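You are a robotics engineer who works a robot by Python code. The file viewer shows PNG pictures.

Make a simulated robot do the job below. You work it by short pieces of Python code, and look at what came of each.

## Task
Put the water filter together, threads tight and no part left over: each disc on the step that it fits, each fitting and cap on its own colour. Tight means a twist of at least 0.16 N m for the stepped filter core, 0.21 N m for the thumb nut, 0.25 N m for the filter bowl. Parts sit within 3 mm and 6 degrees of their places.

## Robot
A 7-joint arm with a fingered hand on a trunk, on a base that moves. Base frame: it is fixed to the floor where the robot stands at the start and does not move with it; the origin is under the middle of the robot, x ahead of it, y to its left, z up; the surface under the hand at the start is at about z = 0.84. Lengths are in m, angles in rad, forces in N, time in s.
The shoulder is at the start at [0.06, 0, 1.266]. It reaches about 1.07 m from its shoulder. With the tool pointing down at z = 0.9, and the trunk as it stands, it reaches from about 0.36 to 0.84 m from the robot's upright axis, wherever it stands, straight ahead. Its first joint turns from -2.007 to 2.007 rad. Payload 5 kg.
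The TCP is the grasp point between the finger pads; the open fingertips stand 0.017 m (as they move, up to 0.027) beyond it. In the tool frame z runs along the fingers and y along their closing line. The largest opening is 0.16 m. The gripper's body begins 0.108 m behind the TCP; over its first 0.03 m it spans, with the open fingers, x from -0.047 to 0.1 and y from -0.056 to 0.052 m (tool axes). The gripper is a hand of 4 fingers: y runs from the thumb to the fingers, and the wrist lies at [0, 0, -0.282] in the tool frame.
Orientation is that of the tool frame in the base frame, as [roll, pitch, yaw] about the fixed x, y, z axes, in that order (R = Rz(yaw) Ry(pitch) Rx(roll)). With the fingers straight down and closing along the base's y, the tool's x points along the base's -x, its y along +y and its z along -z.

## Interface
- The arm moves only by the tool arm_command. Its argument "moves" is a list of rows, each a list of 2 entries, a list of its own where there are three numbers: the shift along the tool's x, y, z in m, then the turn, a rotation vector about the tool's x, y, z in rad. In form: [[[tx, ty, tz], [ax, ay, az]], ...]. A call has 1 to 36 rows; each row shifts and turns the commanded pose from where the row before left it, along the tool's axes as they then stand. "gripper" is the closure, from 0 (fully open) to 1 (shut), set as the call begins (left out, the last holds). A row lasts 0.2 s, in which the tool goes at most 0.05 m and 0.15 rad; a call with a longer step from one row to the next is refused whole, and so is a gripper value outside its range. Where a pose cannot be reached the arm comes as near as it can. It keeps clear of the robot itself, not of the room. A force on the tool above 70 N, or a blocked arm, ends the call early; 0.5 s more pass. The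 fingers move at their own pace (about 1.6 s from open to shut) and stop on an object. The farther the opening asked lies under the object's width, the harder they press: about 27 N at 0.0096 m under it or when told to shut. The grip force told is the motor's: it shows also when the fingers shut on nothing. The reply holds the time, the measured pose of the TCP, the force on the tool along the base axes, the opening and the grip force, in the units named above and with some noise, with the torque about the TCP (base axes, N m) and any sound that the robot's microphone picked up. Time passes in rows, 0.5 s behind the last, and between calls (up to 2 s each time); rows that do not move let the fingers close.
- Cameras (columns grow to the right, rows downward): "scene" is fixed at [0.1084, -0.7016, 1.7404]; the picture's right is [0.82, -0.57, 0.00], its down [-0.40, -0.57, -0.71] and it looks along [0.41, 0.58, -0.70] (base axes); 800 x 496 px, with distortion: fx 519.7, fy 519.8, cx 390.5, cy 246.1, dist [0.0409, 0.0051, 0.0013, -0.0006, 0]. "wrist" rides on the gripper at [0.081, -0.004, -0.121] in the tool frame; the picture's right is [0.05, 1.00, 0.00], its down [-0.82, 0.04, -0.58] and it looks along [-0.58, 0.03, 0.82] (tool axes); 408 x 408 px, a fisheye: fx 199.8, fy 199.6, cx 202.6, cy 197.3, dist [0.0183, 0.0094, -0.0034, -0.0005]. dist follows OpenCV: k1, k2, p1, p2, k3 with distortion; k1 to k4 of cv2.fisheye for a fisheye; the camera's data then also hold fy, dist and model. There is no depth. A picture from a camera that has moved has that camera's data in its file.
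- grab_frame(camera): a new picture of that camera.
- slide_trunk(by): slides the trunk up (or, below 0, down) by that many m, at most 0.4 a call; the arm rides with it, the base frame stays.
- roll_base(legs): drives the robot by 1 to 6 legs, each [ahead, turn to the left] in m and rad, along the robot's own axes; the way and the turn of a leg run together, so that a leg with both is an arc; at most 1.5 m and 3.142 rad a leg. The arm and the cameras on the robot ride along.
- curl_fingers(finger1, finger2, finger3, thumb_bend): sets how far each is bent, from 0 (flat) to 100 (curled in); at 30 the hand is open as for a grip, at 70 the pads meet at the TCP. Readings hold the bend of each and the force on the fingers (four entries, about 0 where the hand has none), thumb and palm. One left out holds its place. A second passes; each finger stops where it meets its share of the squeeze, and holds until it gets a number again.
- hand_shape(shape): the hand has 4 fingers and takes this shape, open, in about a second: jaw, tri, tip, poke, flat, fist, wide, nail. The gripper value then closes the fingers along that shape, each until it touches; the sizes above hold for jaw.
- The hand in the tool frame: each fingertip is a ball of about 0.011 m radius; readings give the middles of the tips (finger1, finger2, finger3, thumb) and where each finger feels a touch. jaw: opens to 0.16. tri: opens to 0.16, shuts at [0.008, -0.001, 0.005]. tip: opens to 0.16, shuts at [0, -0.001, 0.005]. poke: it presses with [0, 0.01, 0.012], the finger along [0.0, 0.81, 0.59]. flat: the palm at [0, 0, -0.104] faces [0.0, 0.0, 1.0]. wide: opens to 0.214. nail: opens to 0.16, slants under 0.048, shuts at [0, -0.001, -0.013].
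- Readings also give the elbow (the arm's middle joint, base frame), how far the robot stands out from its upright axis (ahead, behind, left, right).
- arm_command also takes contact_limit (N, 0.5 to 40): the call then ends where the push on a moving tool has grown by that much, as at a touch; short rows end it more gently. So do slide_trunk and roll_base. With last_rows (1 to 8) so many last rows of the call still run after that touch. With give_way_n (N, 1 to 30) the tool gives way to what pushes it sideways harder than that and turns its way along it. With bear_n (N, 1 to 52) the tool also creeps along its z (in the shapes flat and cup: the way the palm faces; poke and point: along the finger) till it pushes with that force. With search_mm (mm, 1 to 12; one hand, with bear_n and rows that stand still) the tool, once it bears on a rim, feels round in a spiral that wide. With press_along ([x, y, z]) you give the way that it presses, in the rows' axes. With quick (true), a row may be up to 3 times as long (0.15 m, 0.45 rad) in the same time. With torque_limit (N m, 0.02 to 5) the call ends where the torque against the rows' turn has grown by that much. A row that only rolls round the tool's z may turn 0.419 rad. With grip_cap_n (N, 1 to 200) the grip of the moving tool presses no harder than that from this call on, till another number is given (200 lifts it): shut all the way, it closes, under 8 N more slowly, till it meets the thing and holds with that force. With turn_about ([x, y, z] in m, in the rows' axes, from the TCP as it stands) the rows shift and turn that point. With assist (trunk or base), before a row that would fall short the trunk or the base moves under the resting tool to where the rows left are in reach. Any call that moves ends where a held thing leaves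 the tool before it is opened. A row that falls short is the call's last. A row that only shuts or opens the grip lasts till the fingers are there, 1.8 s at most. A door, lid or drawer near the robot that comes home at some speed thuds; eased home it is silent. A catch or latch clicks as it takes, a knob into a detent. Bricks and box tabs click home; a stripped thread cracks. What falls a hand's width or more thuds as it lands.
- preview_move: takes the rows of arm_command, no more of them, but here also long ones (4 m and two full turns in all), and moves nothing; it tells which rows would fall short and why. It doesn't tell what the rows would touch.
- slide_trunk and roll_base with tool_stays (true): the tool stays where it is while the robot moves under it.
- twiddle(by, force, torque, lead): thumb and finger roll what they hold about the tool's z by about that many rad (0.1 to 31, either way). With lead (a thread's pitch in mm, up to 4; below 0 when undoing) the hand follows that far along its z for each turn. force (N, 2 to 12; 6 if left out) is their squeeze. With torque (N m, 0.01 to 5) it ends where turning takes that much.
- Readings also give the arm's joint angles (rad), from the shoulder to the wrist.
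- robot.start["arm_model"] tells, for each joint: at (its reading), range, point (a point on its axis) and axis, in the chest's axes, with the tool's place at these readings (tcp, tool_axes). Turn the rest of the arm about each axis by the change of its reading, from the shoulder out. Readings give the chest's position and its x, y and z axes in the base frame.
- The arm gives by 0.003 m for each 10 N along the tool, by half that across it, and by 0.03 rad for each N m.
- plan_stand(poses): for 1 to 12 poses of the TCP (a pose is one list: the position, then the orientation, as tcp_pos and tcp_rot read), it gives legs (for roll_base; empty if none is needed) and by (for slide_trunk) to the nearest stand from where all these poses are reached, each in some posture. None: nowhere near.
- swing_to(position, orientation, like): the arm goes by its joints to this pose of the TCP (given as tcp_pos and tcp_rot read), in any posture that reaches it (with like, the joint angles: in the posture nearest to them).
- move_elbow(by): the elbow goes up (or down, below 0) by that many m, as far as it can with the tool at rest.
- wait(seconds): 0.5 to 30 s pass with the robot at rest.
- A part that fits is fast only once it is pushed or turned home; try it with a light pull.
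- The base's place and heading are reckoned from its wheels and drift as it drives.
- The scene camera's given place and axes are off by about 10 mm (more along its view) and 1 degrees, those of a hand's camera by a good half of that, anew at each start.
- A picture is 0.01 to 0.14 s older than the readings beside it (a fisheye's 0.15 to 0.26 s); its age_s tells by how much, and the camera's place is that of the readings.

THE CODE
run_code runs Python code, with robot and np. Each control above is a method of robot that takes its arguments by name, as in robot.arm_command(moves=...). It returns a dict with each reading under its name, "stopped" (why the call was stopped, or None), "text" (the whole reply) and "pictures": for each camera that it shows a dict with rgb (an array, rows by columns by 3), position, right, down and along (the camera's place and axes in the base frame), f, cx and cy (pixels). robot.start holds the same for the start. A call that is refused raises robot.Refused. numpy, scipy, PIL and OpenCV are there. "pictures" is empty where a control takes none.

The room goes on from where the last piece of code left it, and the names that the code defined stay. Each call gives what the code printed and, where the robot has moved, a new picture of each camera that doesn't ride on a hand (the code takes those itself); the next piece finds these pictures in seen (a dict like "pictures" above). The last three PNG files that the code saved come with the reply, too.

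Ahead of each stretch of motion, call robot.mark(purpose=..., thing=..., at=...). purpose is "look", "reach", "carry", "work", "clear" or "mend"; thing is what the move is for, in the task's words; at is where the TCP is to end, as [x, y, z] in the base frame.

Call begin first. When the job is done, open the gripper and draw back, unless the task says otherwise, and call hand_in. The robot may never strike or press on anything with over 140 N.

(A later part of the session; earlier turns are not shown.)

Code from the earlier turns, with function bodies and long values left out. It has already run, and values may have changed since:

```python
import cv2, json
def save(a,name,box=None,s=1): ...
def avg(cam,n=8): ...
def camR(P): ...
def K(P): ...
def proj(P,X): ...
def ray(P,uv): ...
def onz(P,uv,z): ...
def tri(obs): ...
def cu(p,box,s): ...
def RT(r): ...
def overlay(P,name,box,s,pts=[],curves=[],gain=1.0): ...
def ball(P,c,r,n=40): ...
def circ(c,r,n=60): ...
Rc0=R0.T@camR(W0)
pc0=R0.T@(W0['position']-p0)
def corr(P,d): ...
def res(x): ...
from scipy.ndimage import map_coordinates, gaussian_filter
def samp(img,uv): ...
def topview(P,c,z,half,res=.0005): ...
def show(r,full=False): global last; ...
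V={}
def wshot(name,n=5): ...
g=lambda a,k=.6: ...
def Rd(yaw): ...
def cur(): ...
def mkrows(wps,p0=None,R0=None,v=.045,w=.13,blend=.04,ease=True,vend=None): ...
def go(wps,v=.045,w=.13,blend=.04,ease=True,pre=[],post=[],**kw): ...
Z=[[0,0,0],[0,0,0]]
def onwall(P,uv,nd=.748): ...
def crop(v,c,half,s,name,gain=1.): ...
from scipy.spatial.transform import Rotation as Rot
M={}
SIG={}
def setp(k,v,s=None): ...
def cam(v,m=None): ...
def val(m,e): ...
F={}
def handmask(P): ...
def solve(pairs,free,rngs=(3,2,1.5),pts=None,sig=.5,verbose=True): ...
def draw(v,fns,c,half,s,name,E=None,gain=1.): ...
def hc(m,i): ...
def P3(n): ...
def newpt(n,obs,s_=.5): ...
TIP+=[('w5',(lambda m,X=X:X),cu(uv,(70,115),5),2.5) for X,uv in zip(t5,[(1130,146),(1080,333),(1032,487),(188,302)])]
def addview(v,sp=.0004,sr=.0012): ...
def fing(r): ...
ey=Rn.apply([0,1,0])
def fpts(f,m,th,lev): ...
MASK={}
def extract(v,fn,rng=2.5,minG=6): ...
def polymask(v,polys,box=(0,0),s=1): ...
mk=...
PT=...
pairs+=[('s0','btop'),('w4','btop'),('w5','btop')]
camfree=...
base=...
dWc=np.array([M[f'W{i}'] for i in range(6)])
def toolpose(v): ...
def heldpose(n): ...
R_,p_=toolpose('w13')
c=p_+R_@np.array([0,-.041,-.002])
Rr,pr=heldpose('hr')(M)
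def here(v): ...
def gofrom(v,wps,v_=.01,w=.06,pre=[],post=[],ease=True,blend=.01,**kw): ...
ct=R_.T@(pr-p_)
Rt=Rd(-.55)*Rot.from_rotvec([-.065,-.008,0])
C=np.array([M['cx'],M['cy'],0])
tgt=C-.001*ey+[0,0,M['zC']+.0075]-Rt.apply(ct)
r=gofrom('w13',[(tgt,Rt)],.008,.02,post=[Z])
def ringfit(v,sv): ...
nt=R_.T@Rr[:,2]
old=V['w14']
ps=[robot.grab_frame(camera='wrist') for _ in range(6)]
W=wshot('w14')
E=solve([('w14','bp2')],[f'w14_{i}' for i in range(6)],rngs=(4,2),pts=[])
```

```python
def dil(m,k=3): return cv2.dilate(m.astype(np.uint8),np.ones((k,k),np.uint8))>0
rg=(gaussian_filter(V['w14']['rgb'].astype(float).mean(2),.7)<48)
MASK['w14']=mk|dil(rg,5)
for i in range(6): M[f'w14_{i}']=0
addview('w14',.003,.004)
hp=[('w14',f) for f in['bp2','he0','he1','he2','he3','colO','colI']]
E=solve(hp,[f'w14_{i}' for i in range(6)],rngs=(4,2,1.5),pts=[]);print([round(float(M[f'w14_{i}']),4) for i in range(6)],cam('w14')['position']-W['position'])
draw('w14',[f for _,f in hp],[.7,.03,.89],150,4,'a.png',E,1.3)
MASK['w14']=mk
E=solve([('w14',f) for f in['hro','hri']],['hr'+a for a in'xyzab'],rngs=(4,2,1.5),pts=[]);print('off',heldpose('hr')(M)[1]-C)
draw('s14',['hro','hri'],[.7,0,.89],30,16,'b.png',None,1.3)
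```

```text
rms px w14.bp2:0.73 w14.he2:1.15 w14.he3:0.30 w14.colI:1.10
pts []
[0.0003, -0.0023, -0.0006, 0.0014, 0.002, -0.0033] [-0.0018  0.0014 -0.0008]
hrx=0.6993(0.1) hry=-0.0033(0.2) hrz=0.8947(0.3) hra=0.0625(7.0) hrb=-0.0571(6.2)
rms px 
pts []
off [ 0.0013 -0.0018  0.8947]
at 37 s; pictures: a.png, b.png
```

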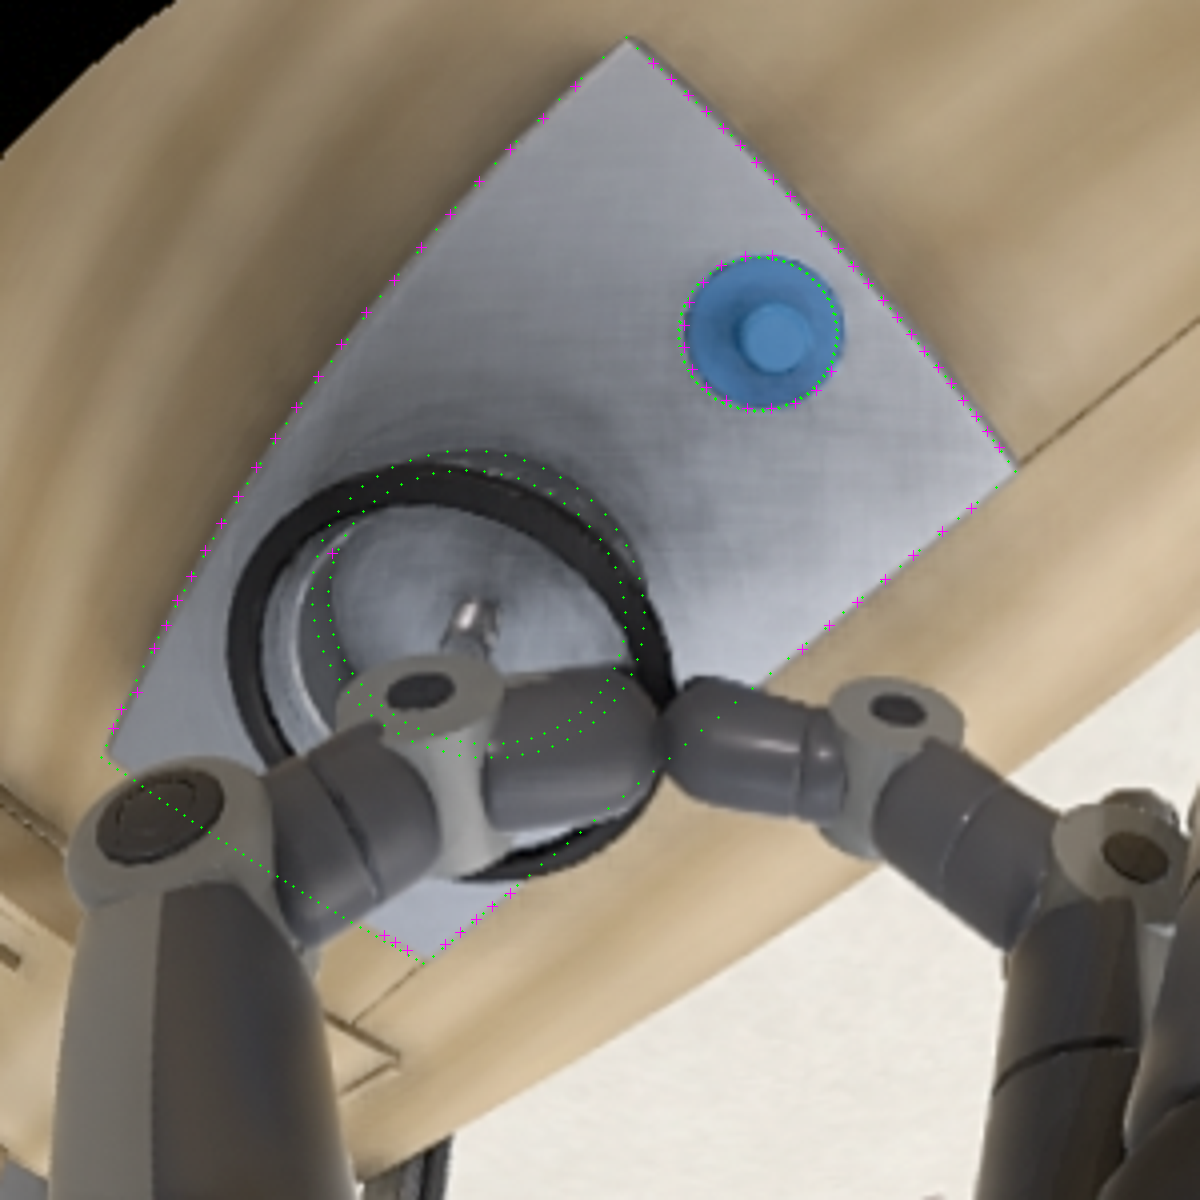

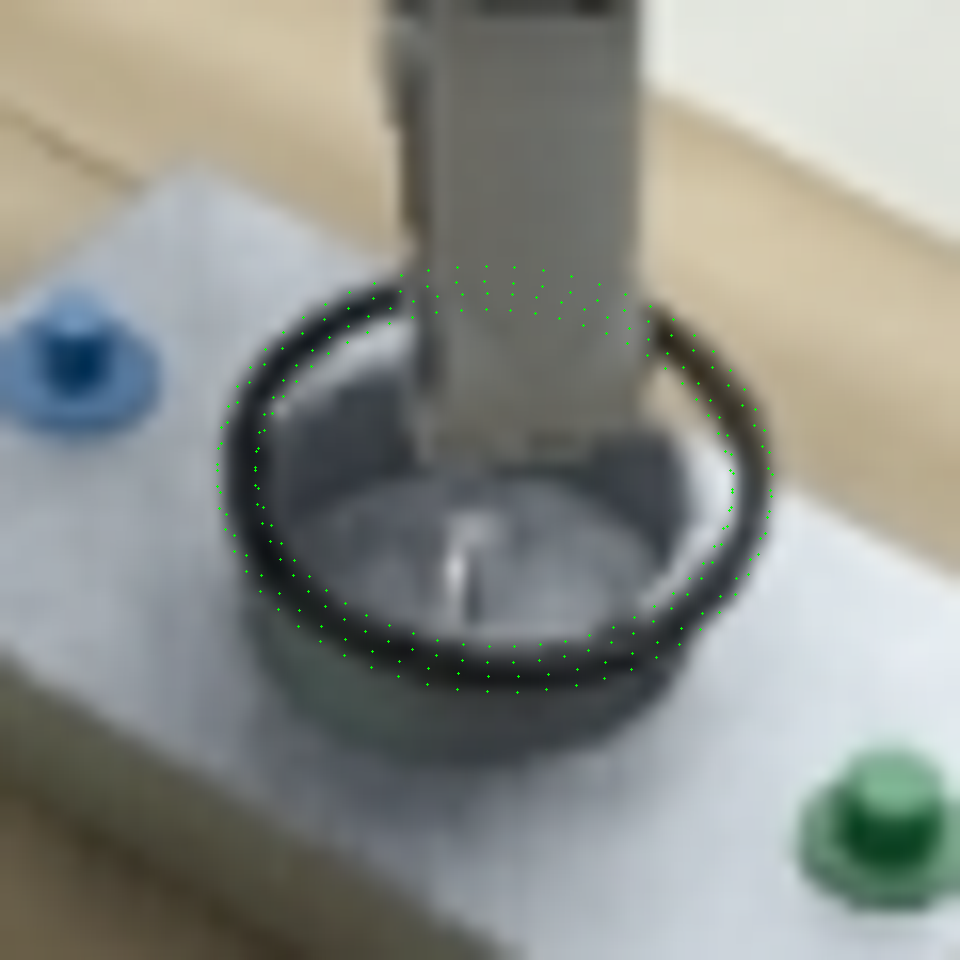

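```python
def rel(ds,n=2,post=[Z],**kw):
    R=cur()[1];rows=[]
    for d in ds: rows+=[[(R.inv().apply(np.array(d,float))/n).round(6).tolist(),[0,0,0]]]*n
    return show(robot.arm_command(moves=rows+post,**kw))
ex=np.array([ey[1],-ey[0],0])
r=rel([-.0022*ex,[0,0,-.003]]);fing(r)
def ringfit2(v,sv):
    W=wshot(v);addview(v,.003,.003);V[sv]=avg('scene',4)
    rg=(gaussian_filter(V[v]['rgb'].astype(float).mean(2),.7)<48);MASK[v]=mk|dil(rg,5)
    E=solve([(v,f) for _,f in hp]+[(v,'bp2')]*2,[f'{v}_{i}' for i in range(6)],rngs=(4,2,1.5),pts=[],verbose=False);print('cam shift',cam(v)['position']-W['position'])
    MASK[v]=mk
    P=cam(v);R_=camR(P)@camR(W).T@toolpose(v)[0];p_=toolpose(v)[1]+P['position']-W['position']
    c=p_+R_@ct;nrm=R_@nt
    for a,b in zip('xyzab',list(c)+[-nrm[1],nrm[0]]): setp('hr'+a,b)
    E=solve([(v,f) for f in['hro','hri']],['hr'+a for a in'xyzab'],rngs=(3,2,1.5),pts=[])
    Rr,pr=heldpose('hr')(M);print('ring in tool',R_.T@(pr-p_),R_.T@Rr[:,2],'off ex,ey,z',(pr-C)@ex,(pr-C)@ey,pr[2])
    draw(v,['rim','bp'],pr+[0,.02,0],95,6,'a.png',None,1.4);draw(sv,[],pr,30,16,'b.png',None,1.3)
ringfit2('w15','s15')
```

```text
t 38.3 pos [0.7197, 0.0319, 0.8941] rot [3.08, 0.007, 2.595] F [-0.1, 0.1, -1.3] M [0.01, 0.03, 0.04] op 0.0 gf 4.6  
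   > touch: [-, [-0.0008, 0.0011, -0.0062], -, [-0.0009, -0.0049, -0.0036]]
   > stops so far: 1
  tips [[0.0297, 0.1106, -0.0033], [-0.0006, 0.0077, -0.0119], [-0.0303, 0.0998, 0.0018], [-0.0002, -0.0144, -0.0141]] ff [0.1, 4.2, 0.0, 0.0, 4.7, 0.1] bend [13.0, 75.0, 23.0, 86.0]
cam shift [-0.0023  0.0007 -0.0005]
hrx=0.6981(0.1) hry=-0.0028(0.2) hrz=0.8945(0.3) hra=0.0207(6.9) hrb=-0.0437(5.9)
rms px 
pts []
ring in tool [-0.0001 -0.0404 -0.0045] [ 0.015   0.022  -0.9996] off ex,ey,z 0.0007461358419058442 -0.0011213962165178859 0.8945479595304225
at 38 s; pictures: scene, a.png, b.png
```

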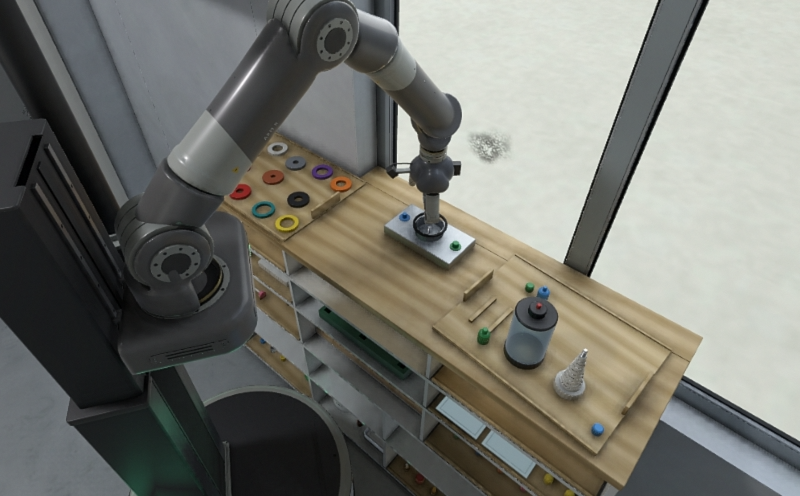

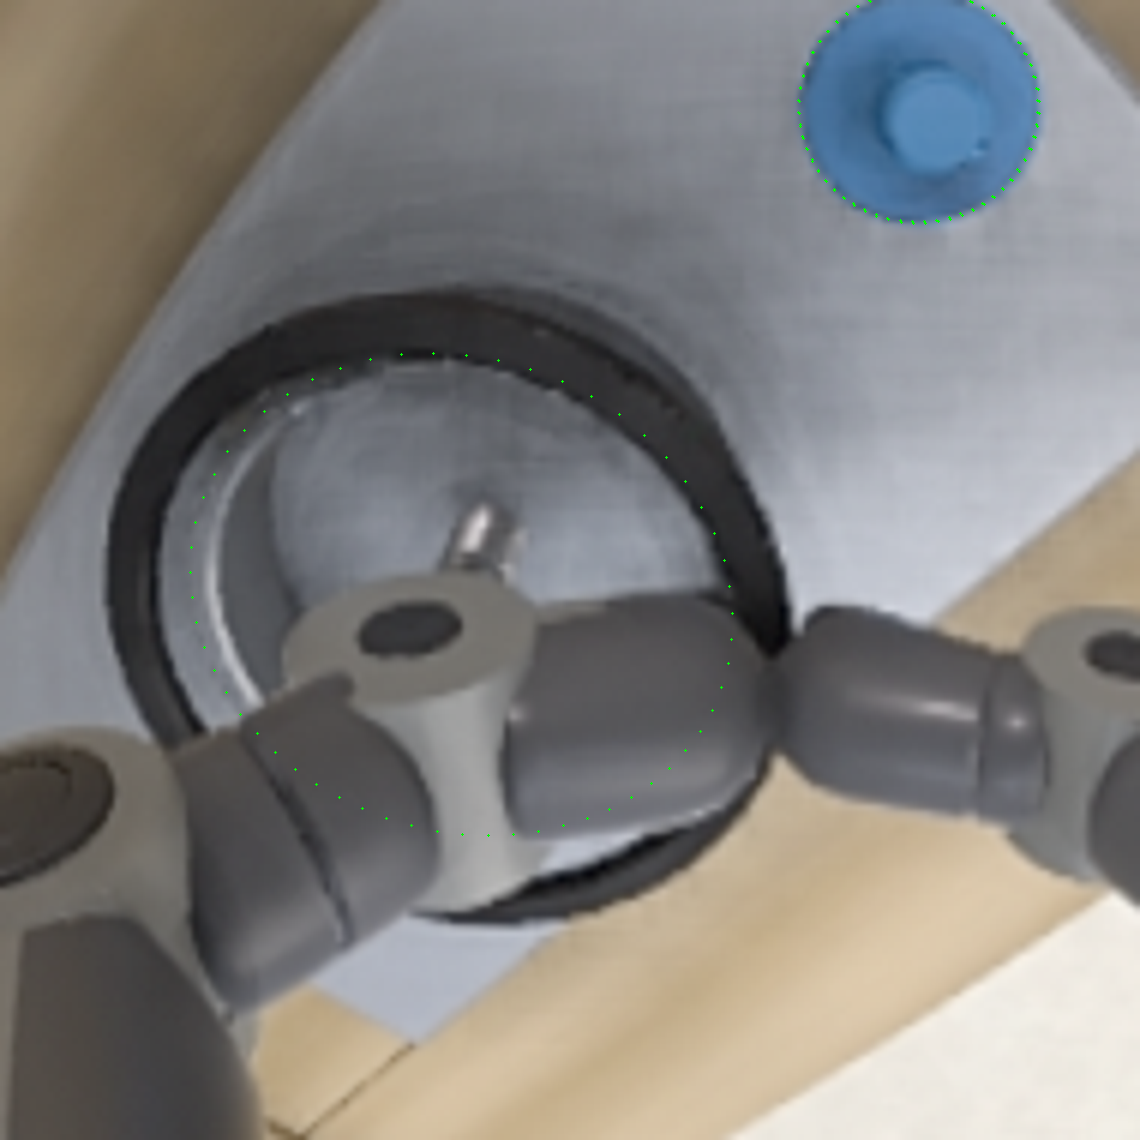

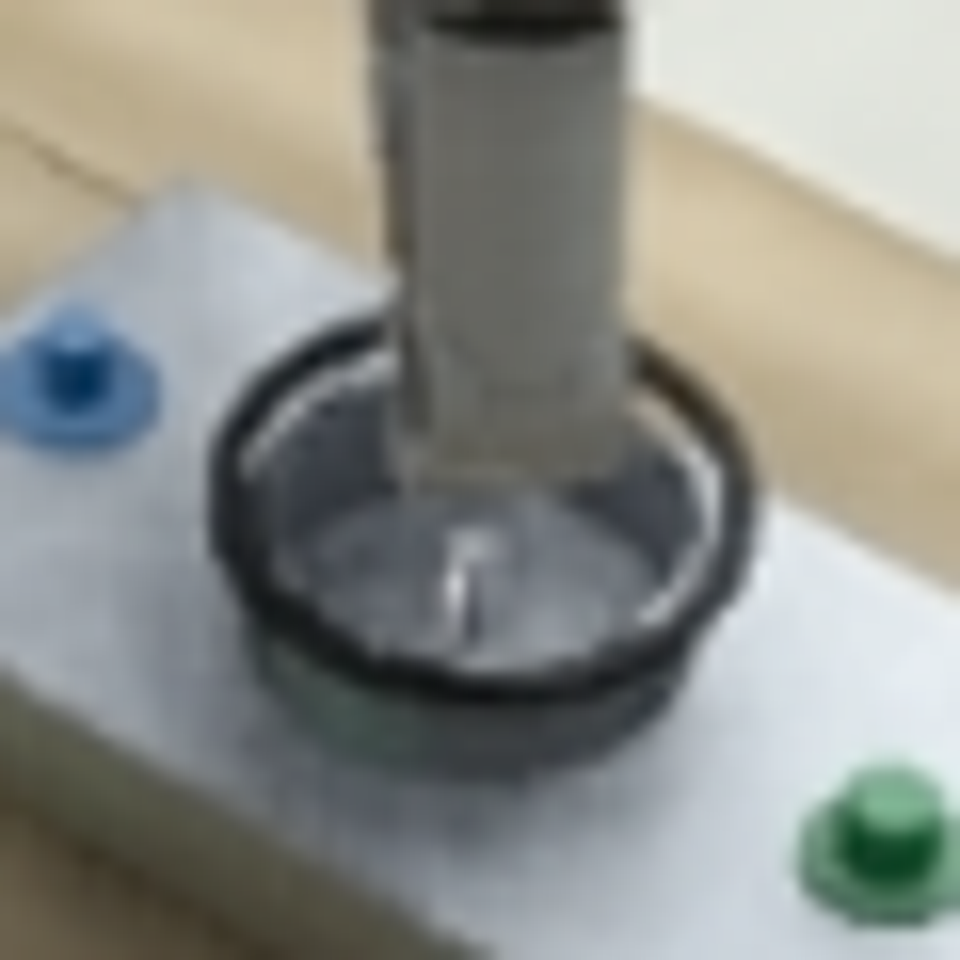

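```python
def enh(a,lo,hi): return np.clip((a.astype(float)-lo)/(hi-lo)*255,0,255).astype(np.uint8)
for v,nm in[('w13','a.png'),('w15','b.png')]:
    P=cam(v);Q=dict(P);Q['rgb']=enh(V[v]['rgb'],20,190)
    overlay(Q,nm,(80,105,210,215),10,[],[proj(P,circ([M['cx'],M['cy'],M['zC']],M['rCo'],40)),proj(P,circ([M['cx'],M['cy'],M['zC']],M['rCi'],40))])
Q=dict(cam('s15'));Q['rgb']=enh(V['s15']['rgb'],10,200);overlay(Q,'c.png',(405,208,455,250),22)
```

```text
at 38 s; pictures: a.png, b.png, c.png
```

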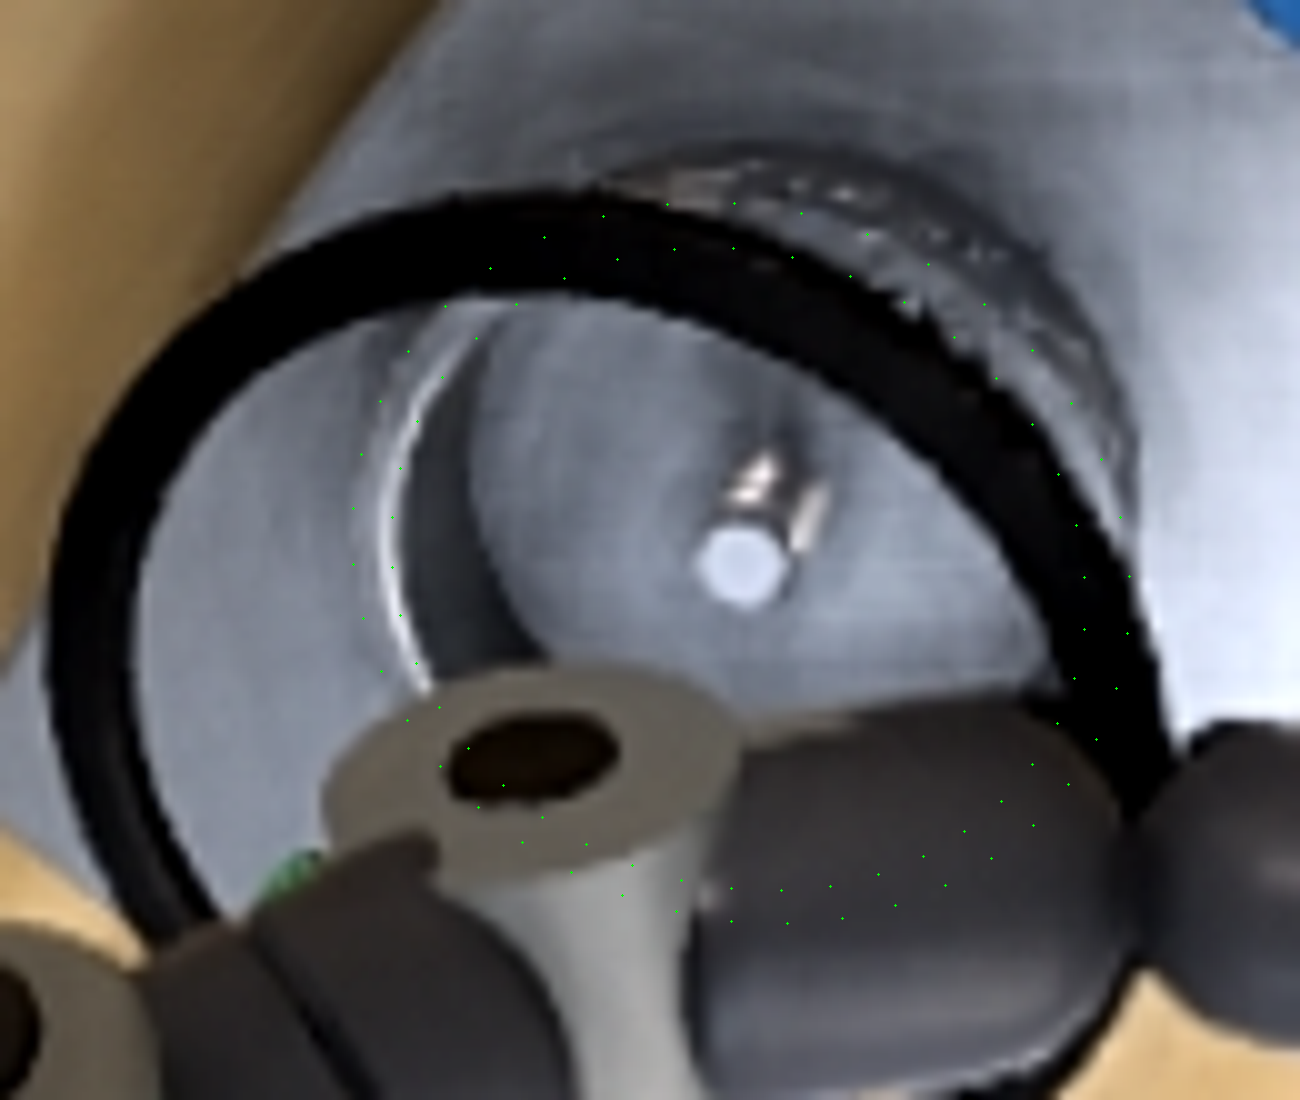

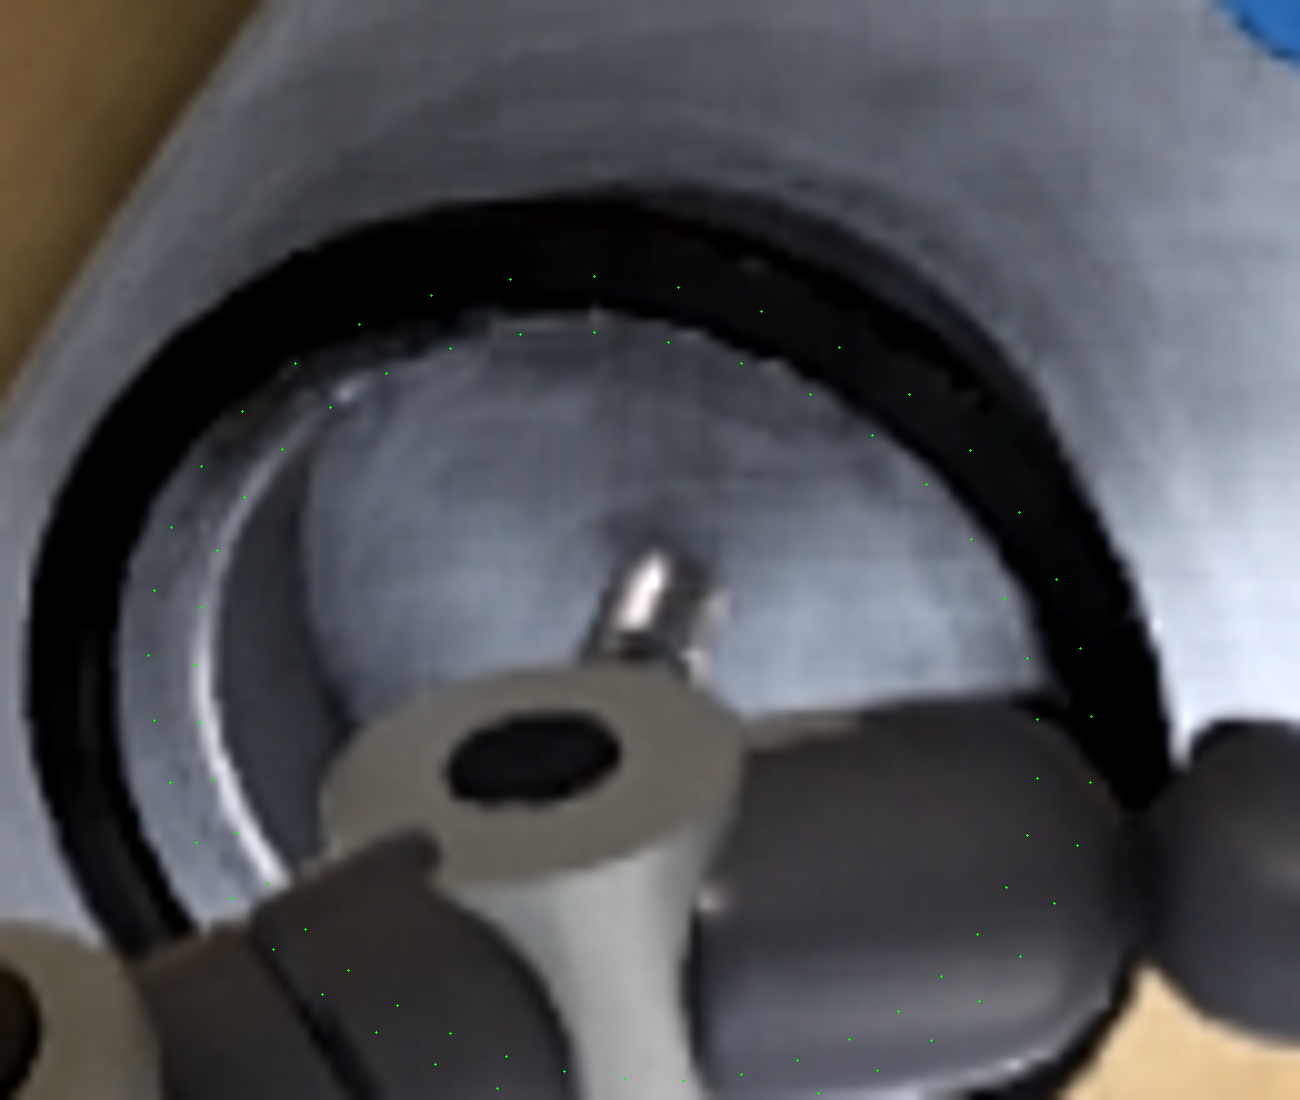

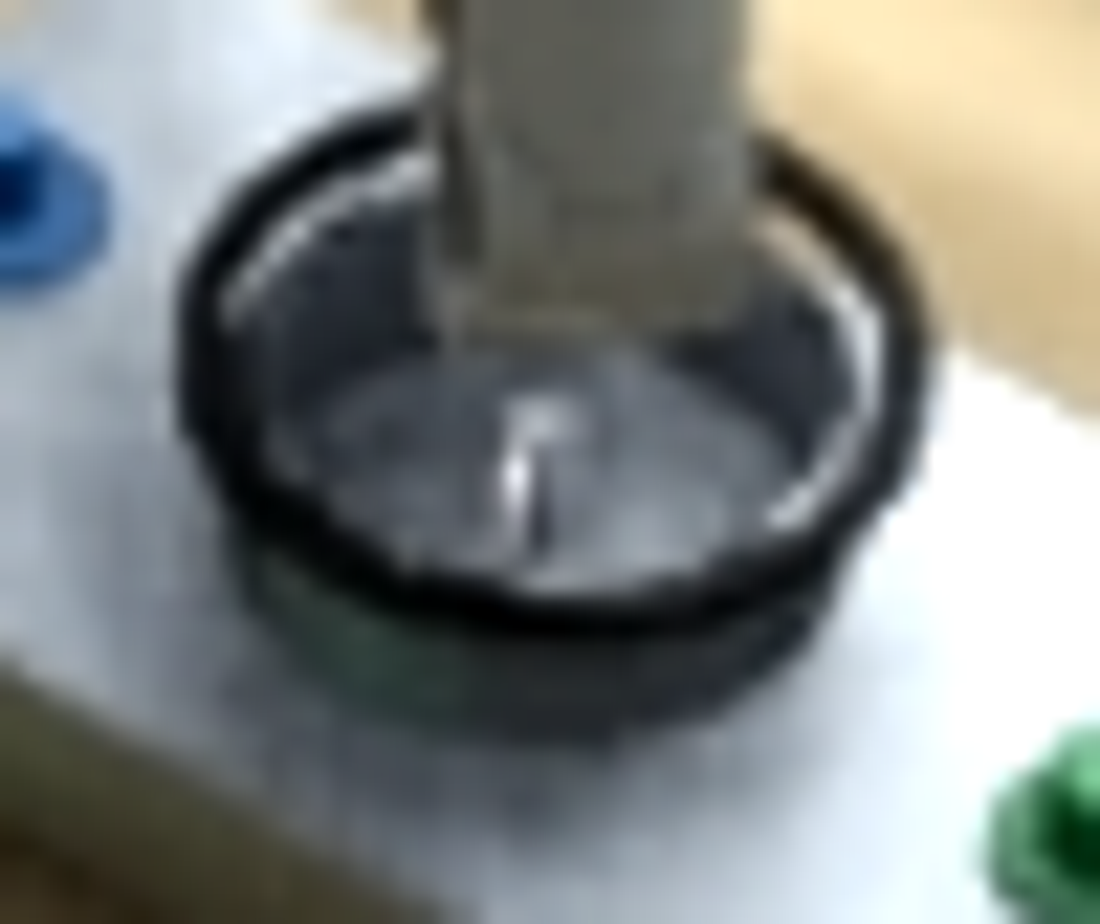

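```python
r=rel([-.0009*ex+.0016*ey,[0,0,-.002]]);fing(r)
ct=np.array([0,-.0405,-.0045]);nt=np.array([.015,.02,-1])
ringfit2('w16','s16')
P=cam('w16');Q=dict(P);Q['rgb']=enh(V['w16']['rgb'],20,190)
overlay(Q,'a.png',(80,105,210,235),9,[],[proj(P,circ([M['cx'],M['cy'],M['zC']],M['rCo'],40)),proj(P,circ([M['cx'],M['cy'],M['zC']],M['rCi'],40))])
```

```text
t 39.4 pos [0.7218, 0.0345, 0.8915] rot [3.08, 0.007, 2.595] F [-0.9, 0.4, 0.2] M [-0.02, -0.03, 0.03] op 0.0 gf 5.1  
   > touch: [-, [-0.0016, 0.0005, -0.0073], -, [-0.0018, -0.0056, -0.0023]]
   > stops so far: 1
  tips [[0.0297, 0.1106, -0.0033], [-0.0006, 0.0077, -0.0119], [-0.0303, 0.0998, 0.0018], [-0.0002, -0.0144, -0.0141]] ff [0.0, 4.3, 0.1, 0.0, 4.7, 0.1] bend [13.0, 75.0, 23.0, 86.0]
cam shift [-0.0014 -0.0007 -0.0015]
hrx=0.6986(0.1) hry=-0.0008(0.2) hrz=0.8917(0.3) hra=0.0208(7.1) hrb=-0.0439(5.6)
rms px 
pts []
ring in tool [-0.0001 -0.0405 -0.0045] [ 0.016   0.0194 -0.9997] off ex,ey,z 0.00010112262451163602 0.0008396864324939178 0.8917333800998033
at 39 s; pictures: scene, b.png, a.png
```

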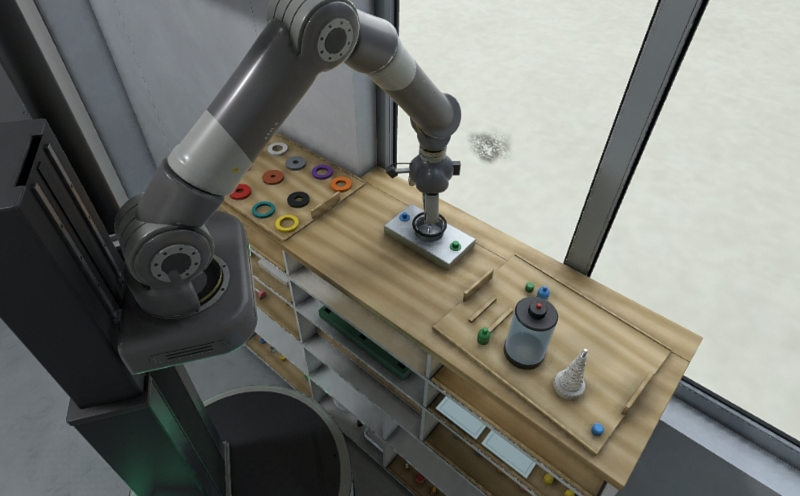

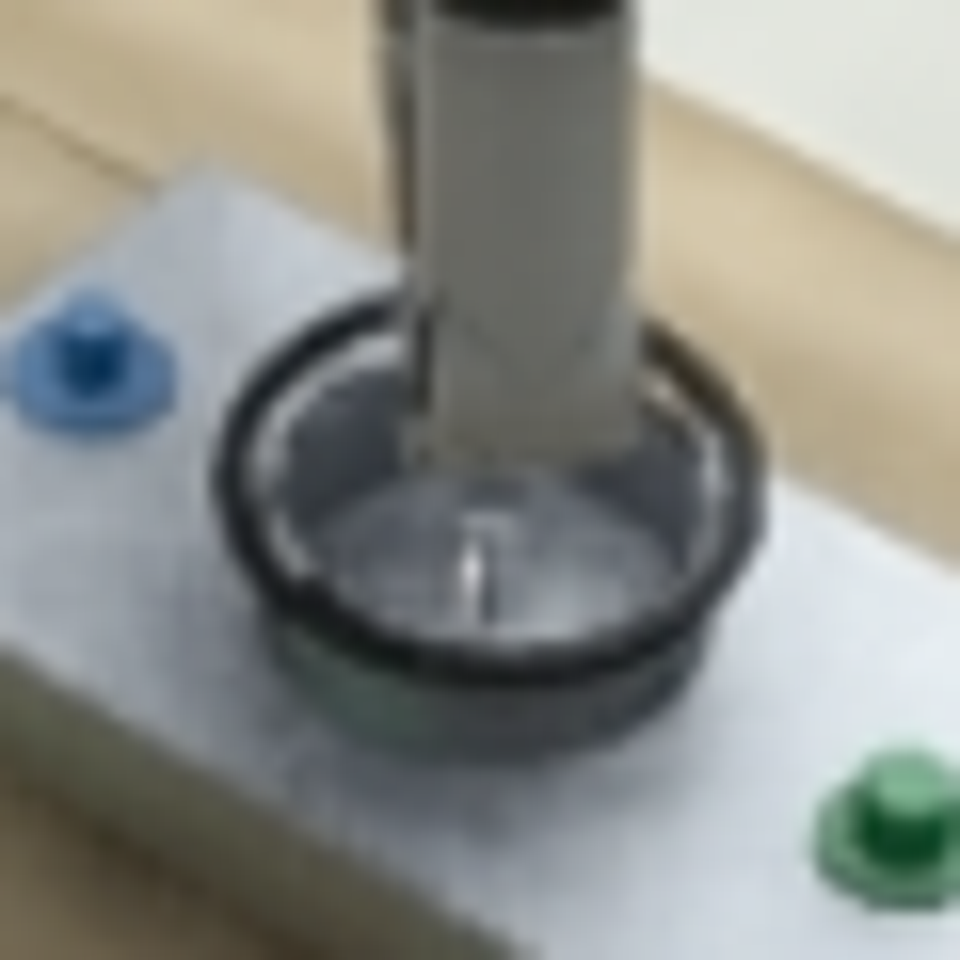

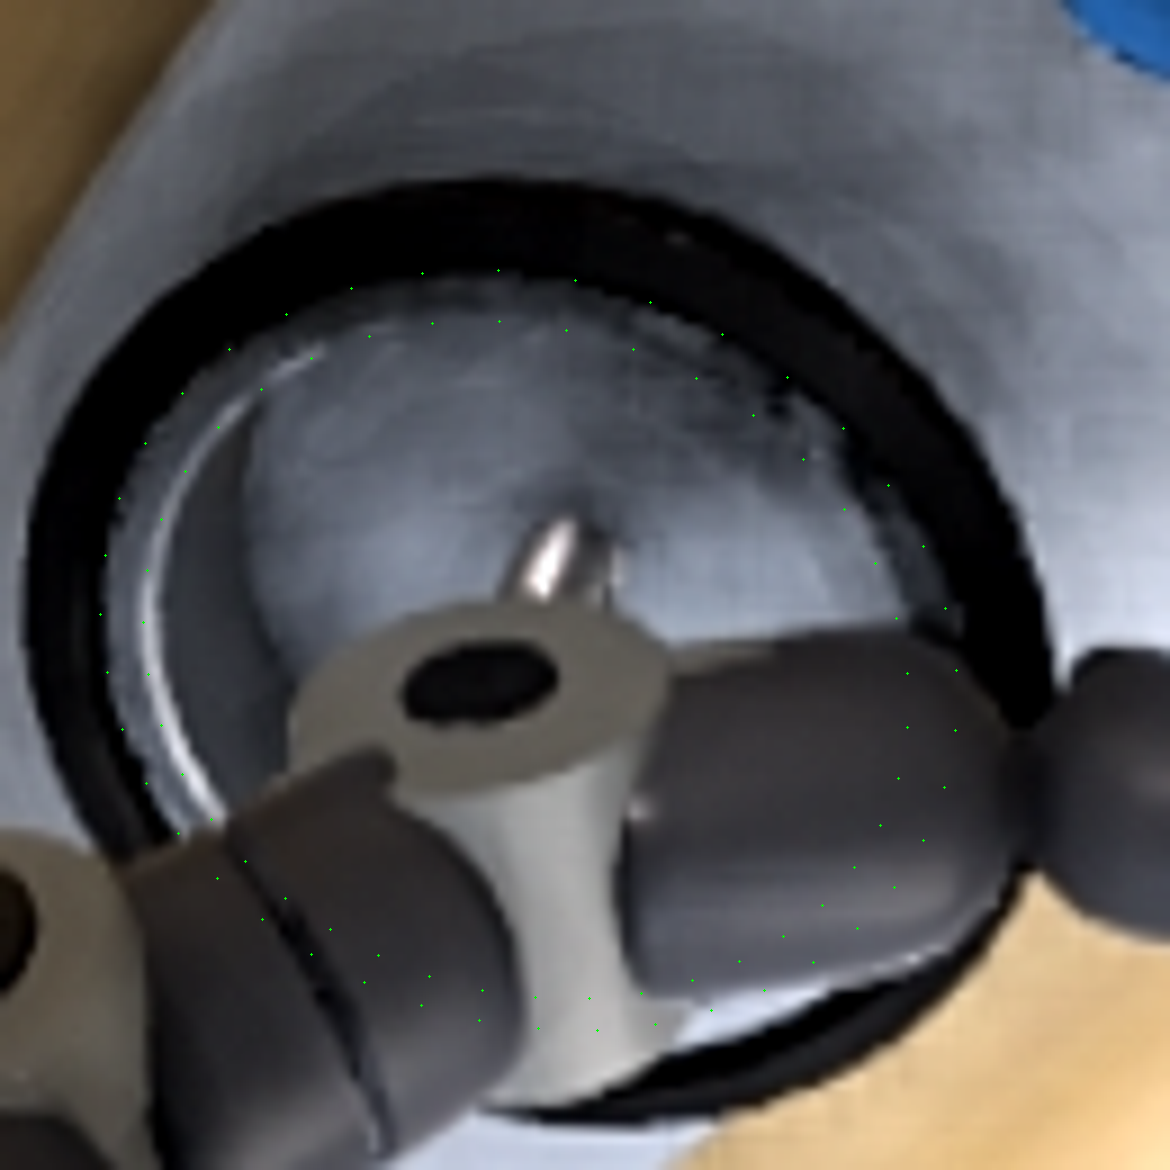

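```python
r=rel([[0,0,-.006]],n=6,post=[],contact_limit=2);fing(r)
W=wshot('w17');Q=dict(W);Q['rgb']=enh(W['rgb'],20,190);overlay(Q,'a.png',(80,105,210,235),8)
```

```text
t 41.0 pos [0.7198, 0.0332, 0.8877] rot [3.083, 0.01, 2.596] F [-0.1, -0.3, 0.6] M [0.01, 0.0, -0.03] op 0.0 gf 4.4 STOP: stopped in row 5: the force on the tool changed by as much as was asked; the commanded pose now lies on the row's line, as far along as the tool got
   > touch: [-, [-0.0008, 0.001, -0.0062], -, [0.0001, -0.0053, -0.0015]]
   > stops so far: 1
   > stopped in row 5: the force on the tool changed by as much as was asked; the commanded pose now lies on the row's line, as far along as the tool got
  tips [[0.0297, 0.1106, -0.0033], [-0.0006, 0.0077, -0.0119], [-0.0303, 0.0998, 0.0018], [-0.0002, -0.0144, -0.0141]] ff [0.0, 5.1, 0.1, 0.1, 6.0, 0.0] bend [13.0, 75.0, 23.0, 86.0]
at 41 s; pictures: scene, a.png
```

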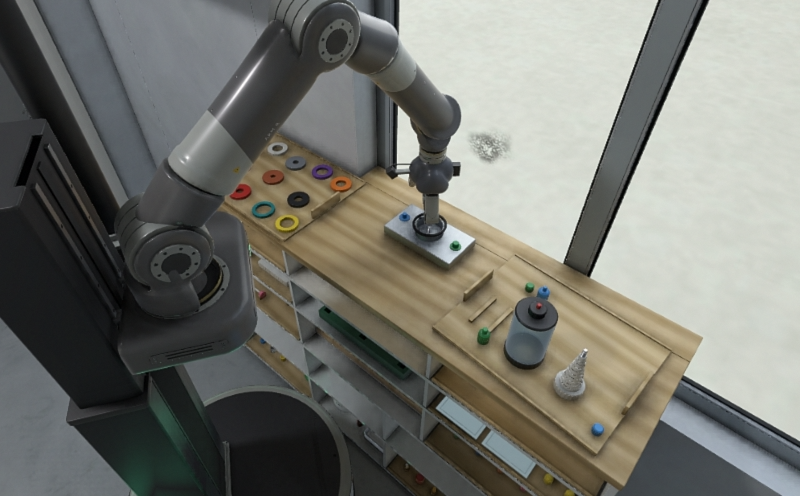

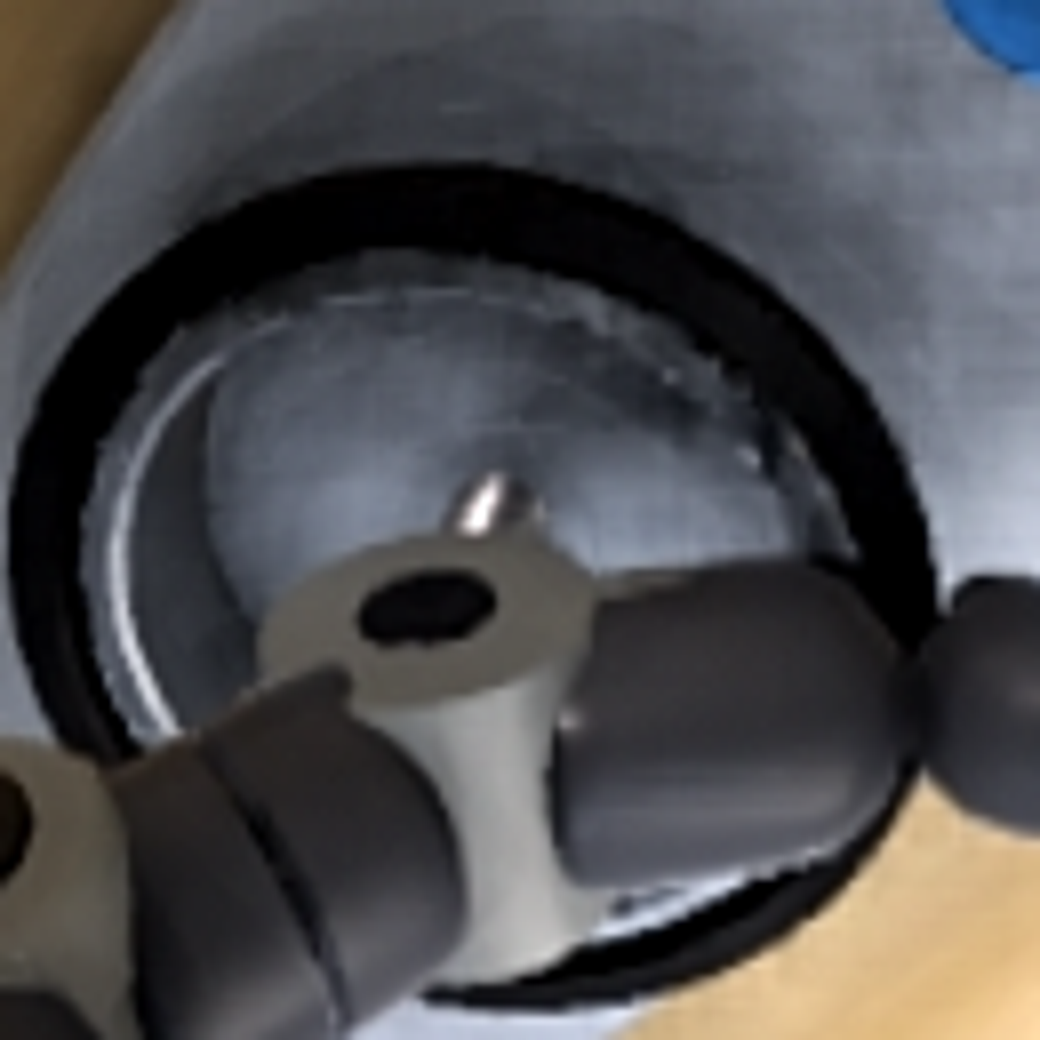

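```python
robot.mark(purpose='clear',thing='O-ring',at=[0.72,0.033,0.92])
R=cur()[1];up=lambda d:[R.inv().apply([0,0,d]).round(6).tolist(),[0,0,0]]
r=show(robot.arm_command(moves=[Z,Z,Z,Z,up(.004),up(.01),up(.012),up(.006)],gripper=.86));fing(r)
W=wshot('w18');addview('w18');overlay(W,'a.png',(50,70,310,270),5,[],[],1.3)
V['s18']=avg('scene',5);save(g(V['s18']['rgb'],.8),'b.png',(380,190,490,270),10)
```

```text
t 44.0 pos [0.7205, 0.0345, 0.9211] rot [3.081, 0.008, 2.594] F [0.2, 0.4, 0.6] M [0.01, 0.0, -0.01] op 0.023 gf 0.1  
   > stops so far: 1
  tips [[0.0302, 0.1247, -0.0157], [0.0004, 0.0218, -0.0131], [-0.0297, 0.1247, -0.0152], [0.0002, -0.0237, -0.0144]] ff [0.0, 0.1, 0.0, 0.0, 0.0, 0.0] bend [1.0, 70.0, 0.0, 55.0]
at 44 s; pictures: scene, a.png, b.png
```

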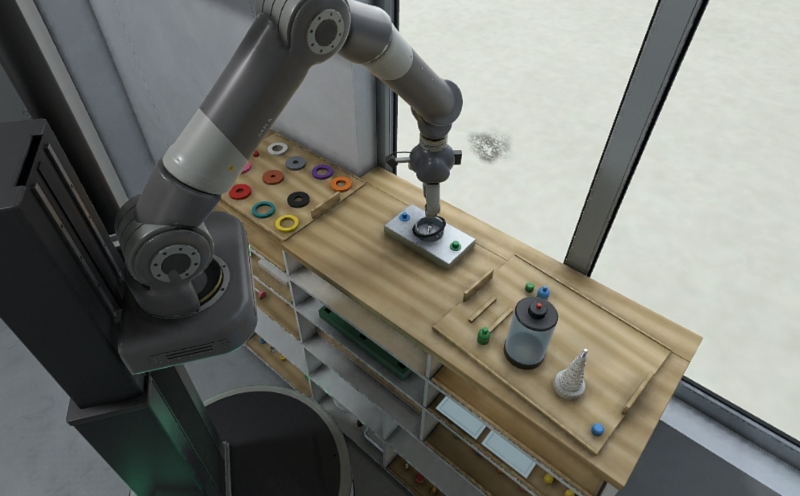

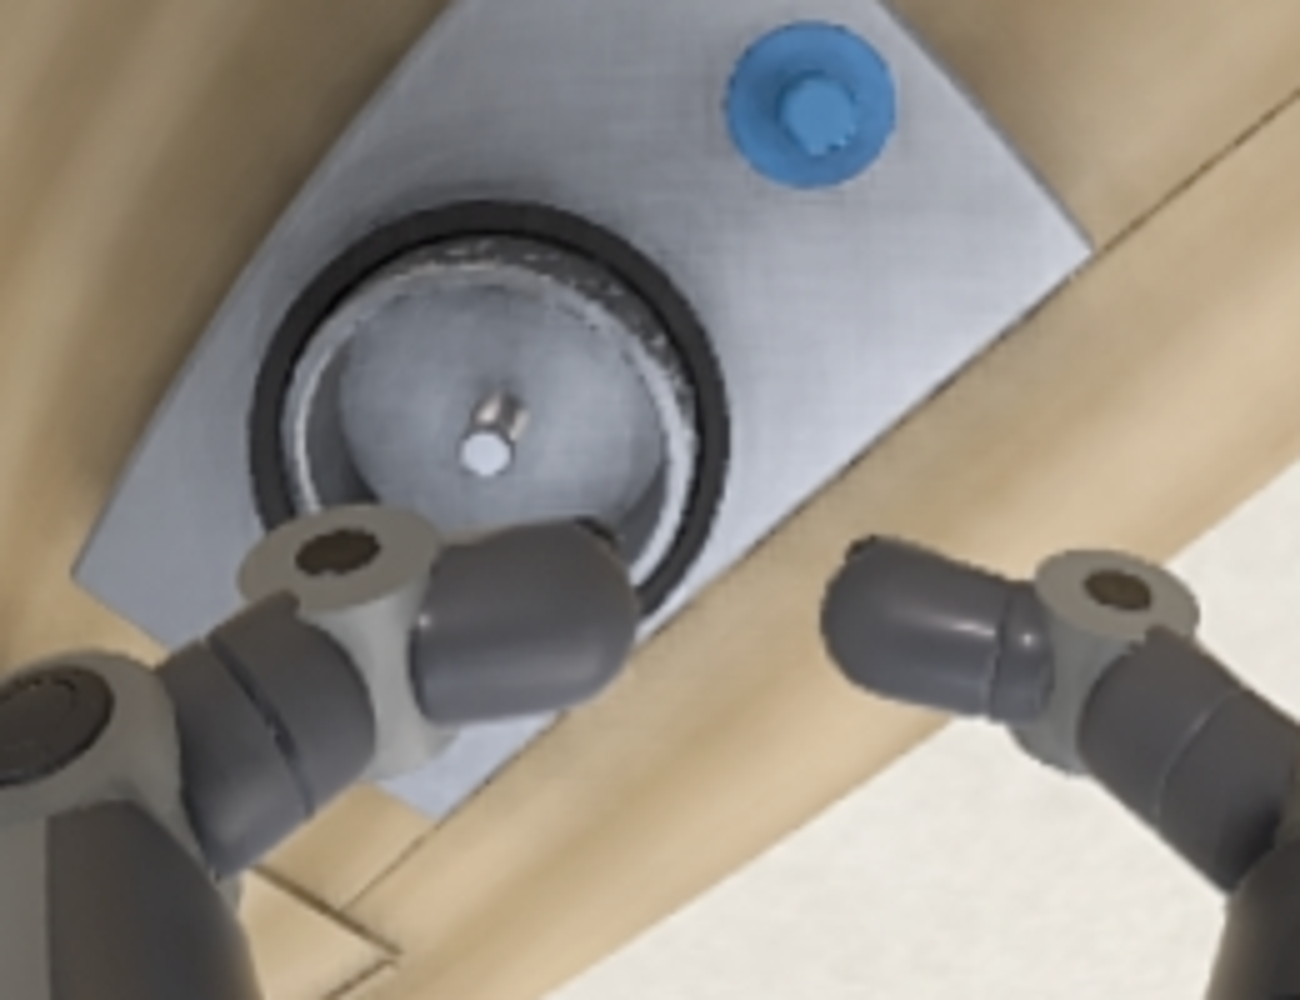

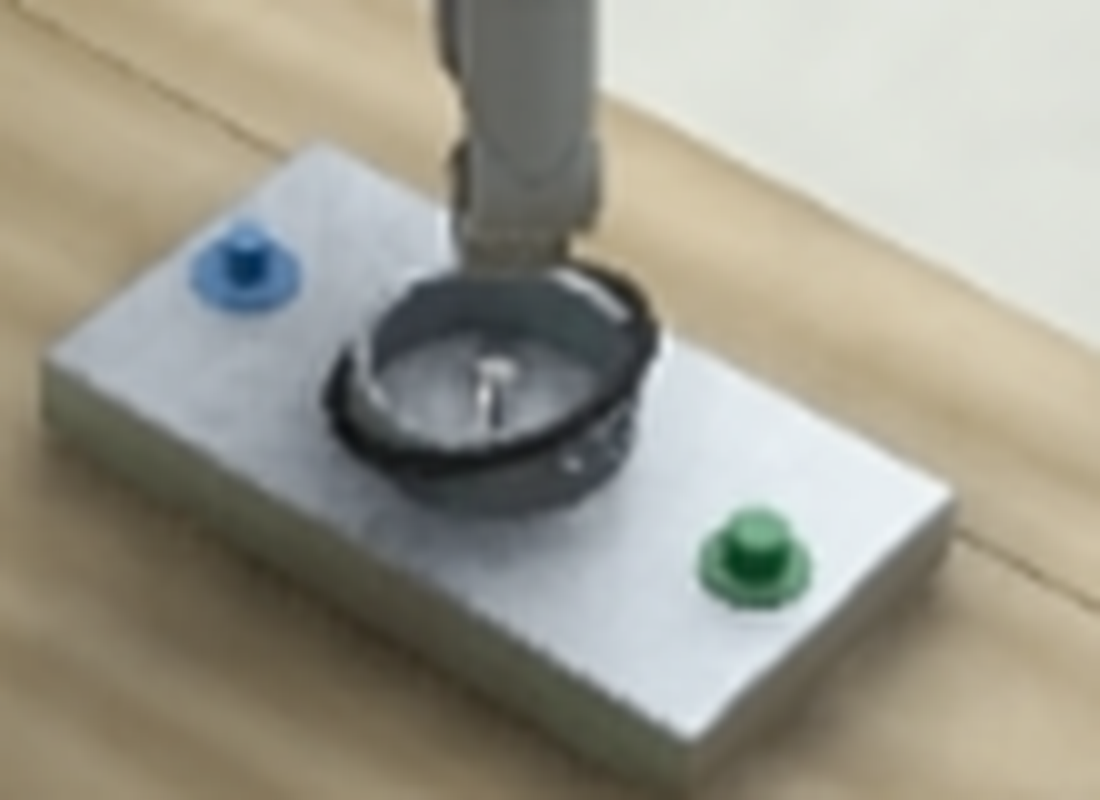

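```python
polymask('w18',[[(0,640),(180,620),(230,540),(330,490),(600,505),(660,590),(640,680),(440,760),(260,900),(260,1000),(0,1000)],[(810,520),(1200,530),(1300,700),(1300,1000),(1050,760),(810,700)]],(50,70),5)
mk18=MASK['w18'].copy()
addview('w18',.003,.003)
W=corr(V['w18'],dWc)
E=solve([('w18',f) for f in['bp2','bp2','bp2','he0','he1','he2','he3']],[f'w18_{i}' for i in range(6)],rngs=(4,2,1.5),pts=[('w18',P3('stud'),cu((486,455),(50,70),5),.3)]);print('cam shift',cam('w18')['position']-W['position'])
polymask('s18',[[(440,0),(610,0),(610,290),(440,290)],[(370,280),(560,280),(620,330),(560,400),(400,420)]],(380,190),10)
for a,b in zip('xyzab',[M['cx'],M['cy'],.888,-.1,-.22]): setp('hr'+a,b)
E=solve([('w18','hro'),('s18','hro')],['hr'+a for a in'xyzab'],rngs=(6,4,3,2,1.5),pts=[])
Rr,pr=heldpose('hr')(M);print(pr-C,Rr[:,2])
draw('w18',['hro','hri'],pr,70,8,'a.png',E,1.3);draw('s18',['hro','hri'],pr,30,16,'b.png',E,1.3)
```

```text
rms px w18.he0:1.17 w18.he2:0.34 w18.he3:0.45
pts [[-0.5, -0.3]]
cam shift [-0.0004  0.0008 -0.0018]
hrx=0.6978(0.1) hry=0.0020(0.1) hrz=0.8840(0.3) hra=-0.4202(10.3) hrb=-0.0680(12.4)
rms px 
pts []
[-0.0003  0.0034  0.884 ] [-0.066   0.4076  0.9108]
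at 44 s; pictures: a.png, b.png
```

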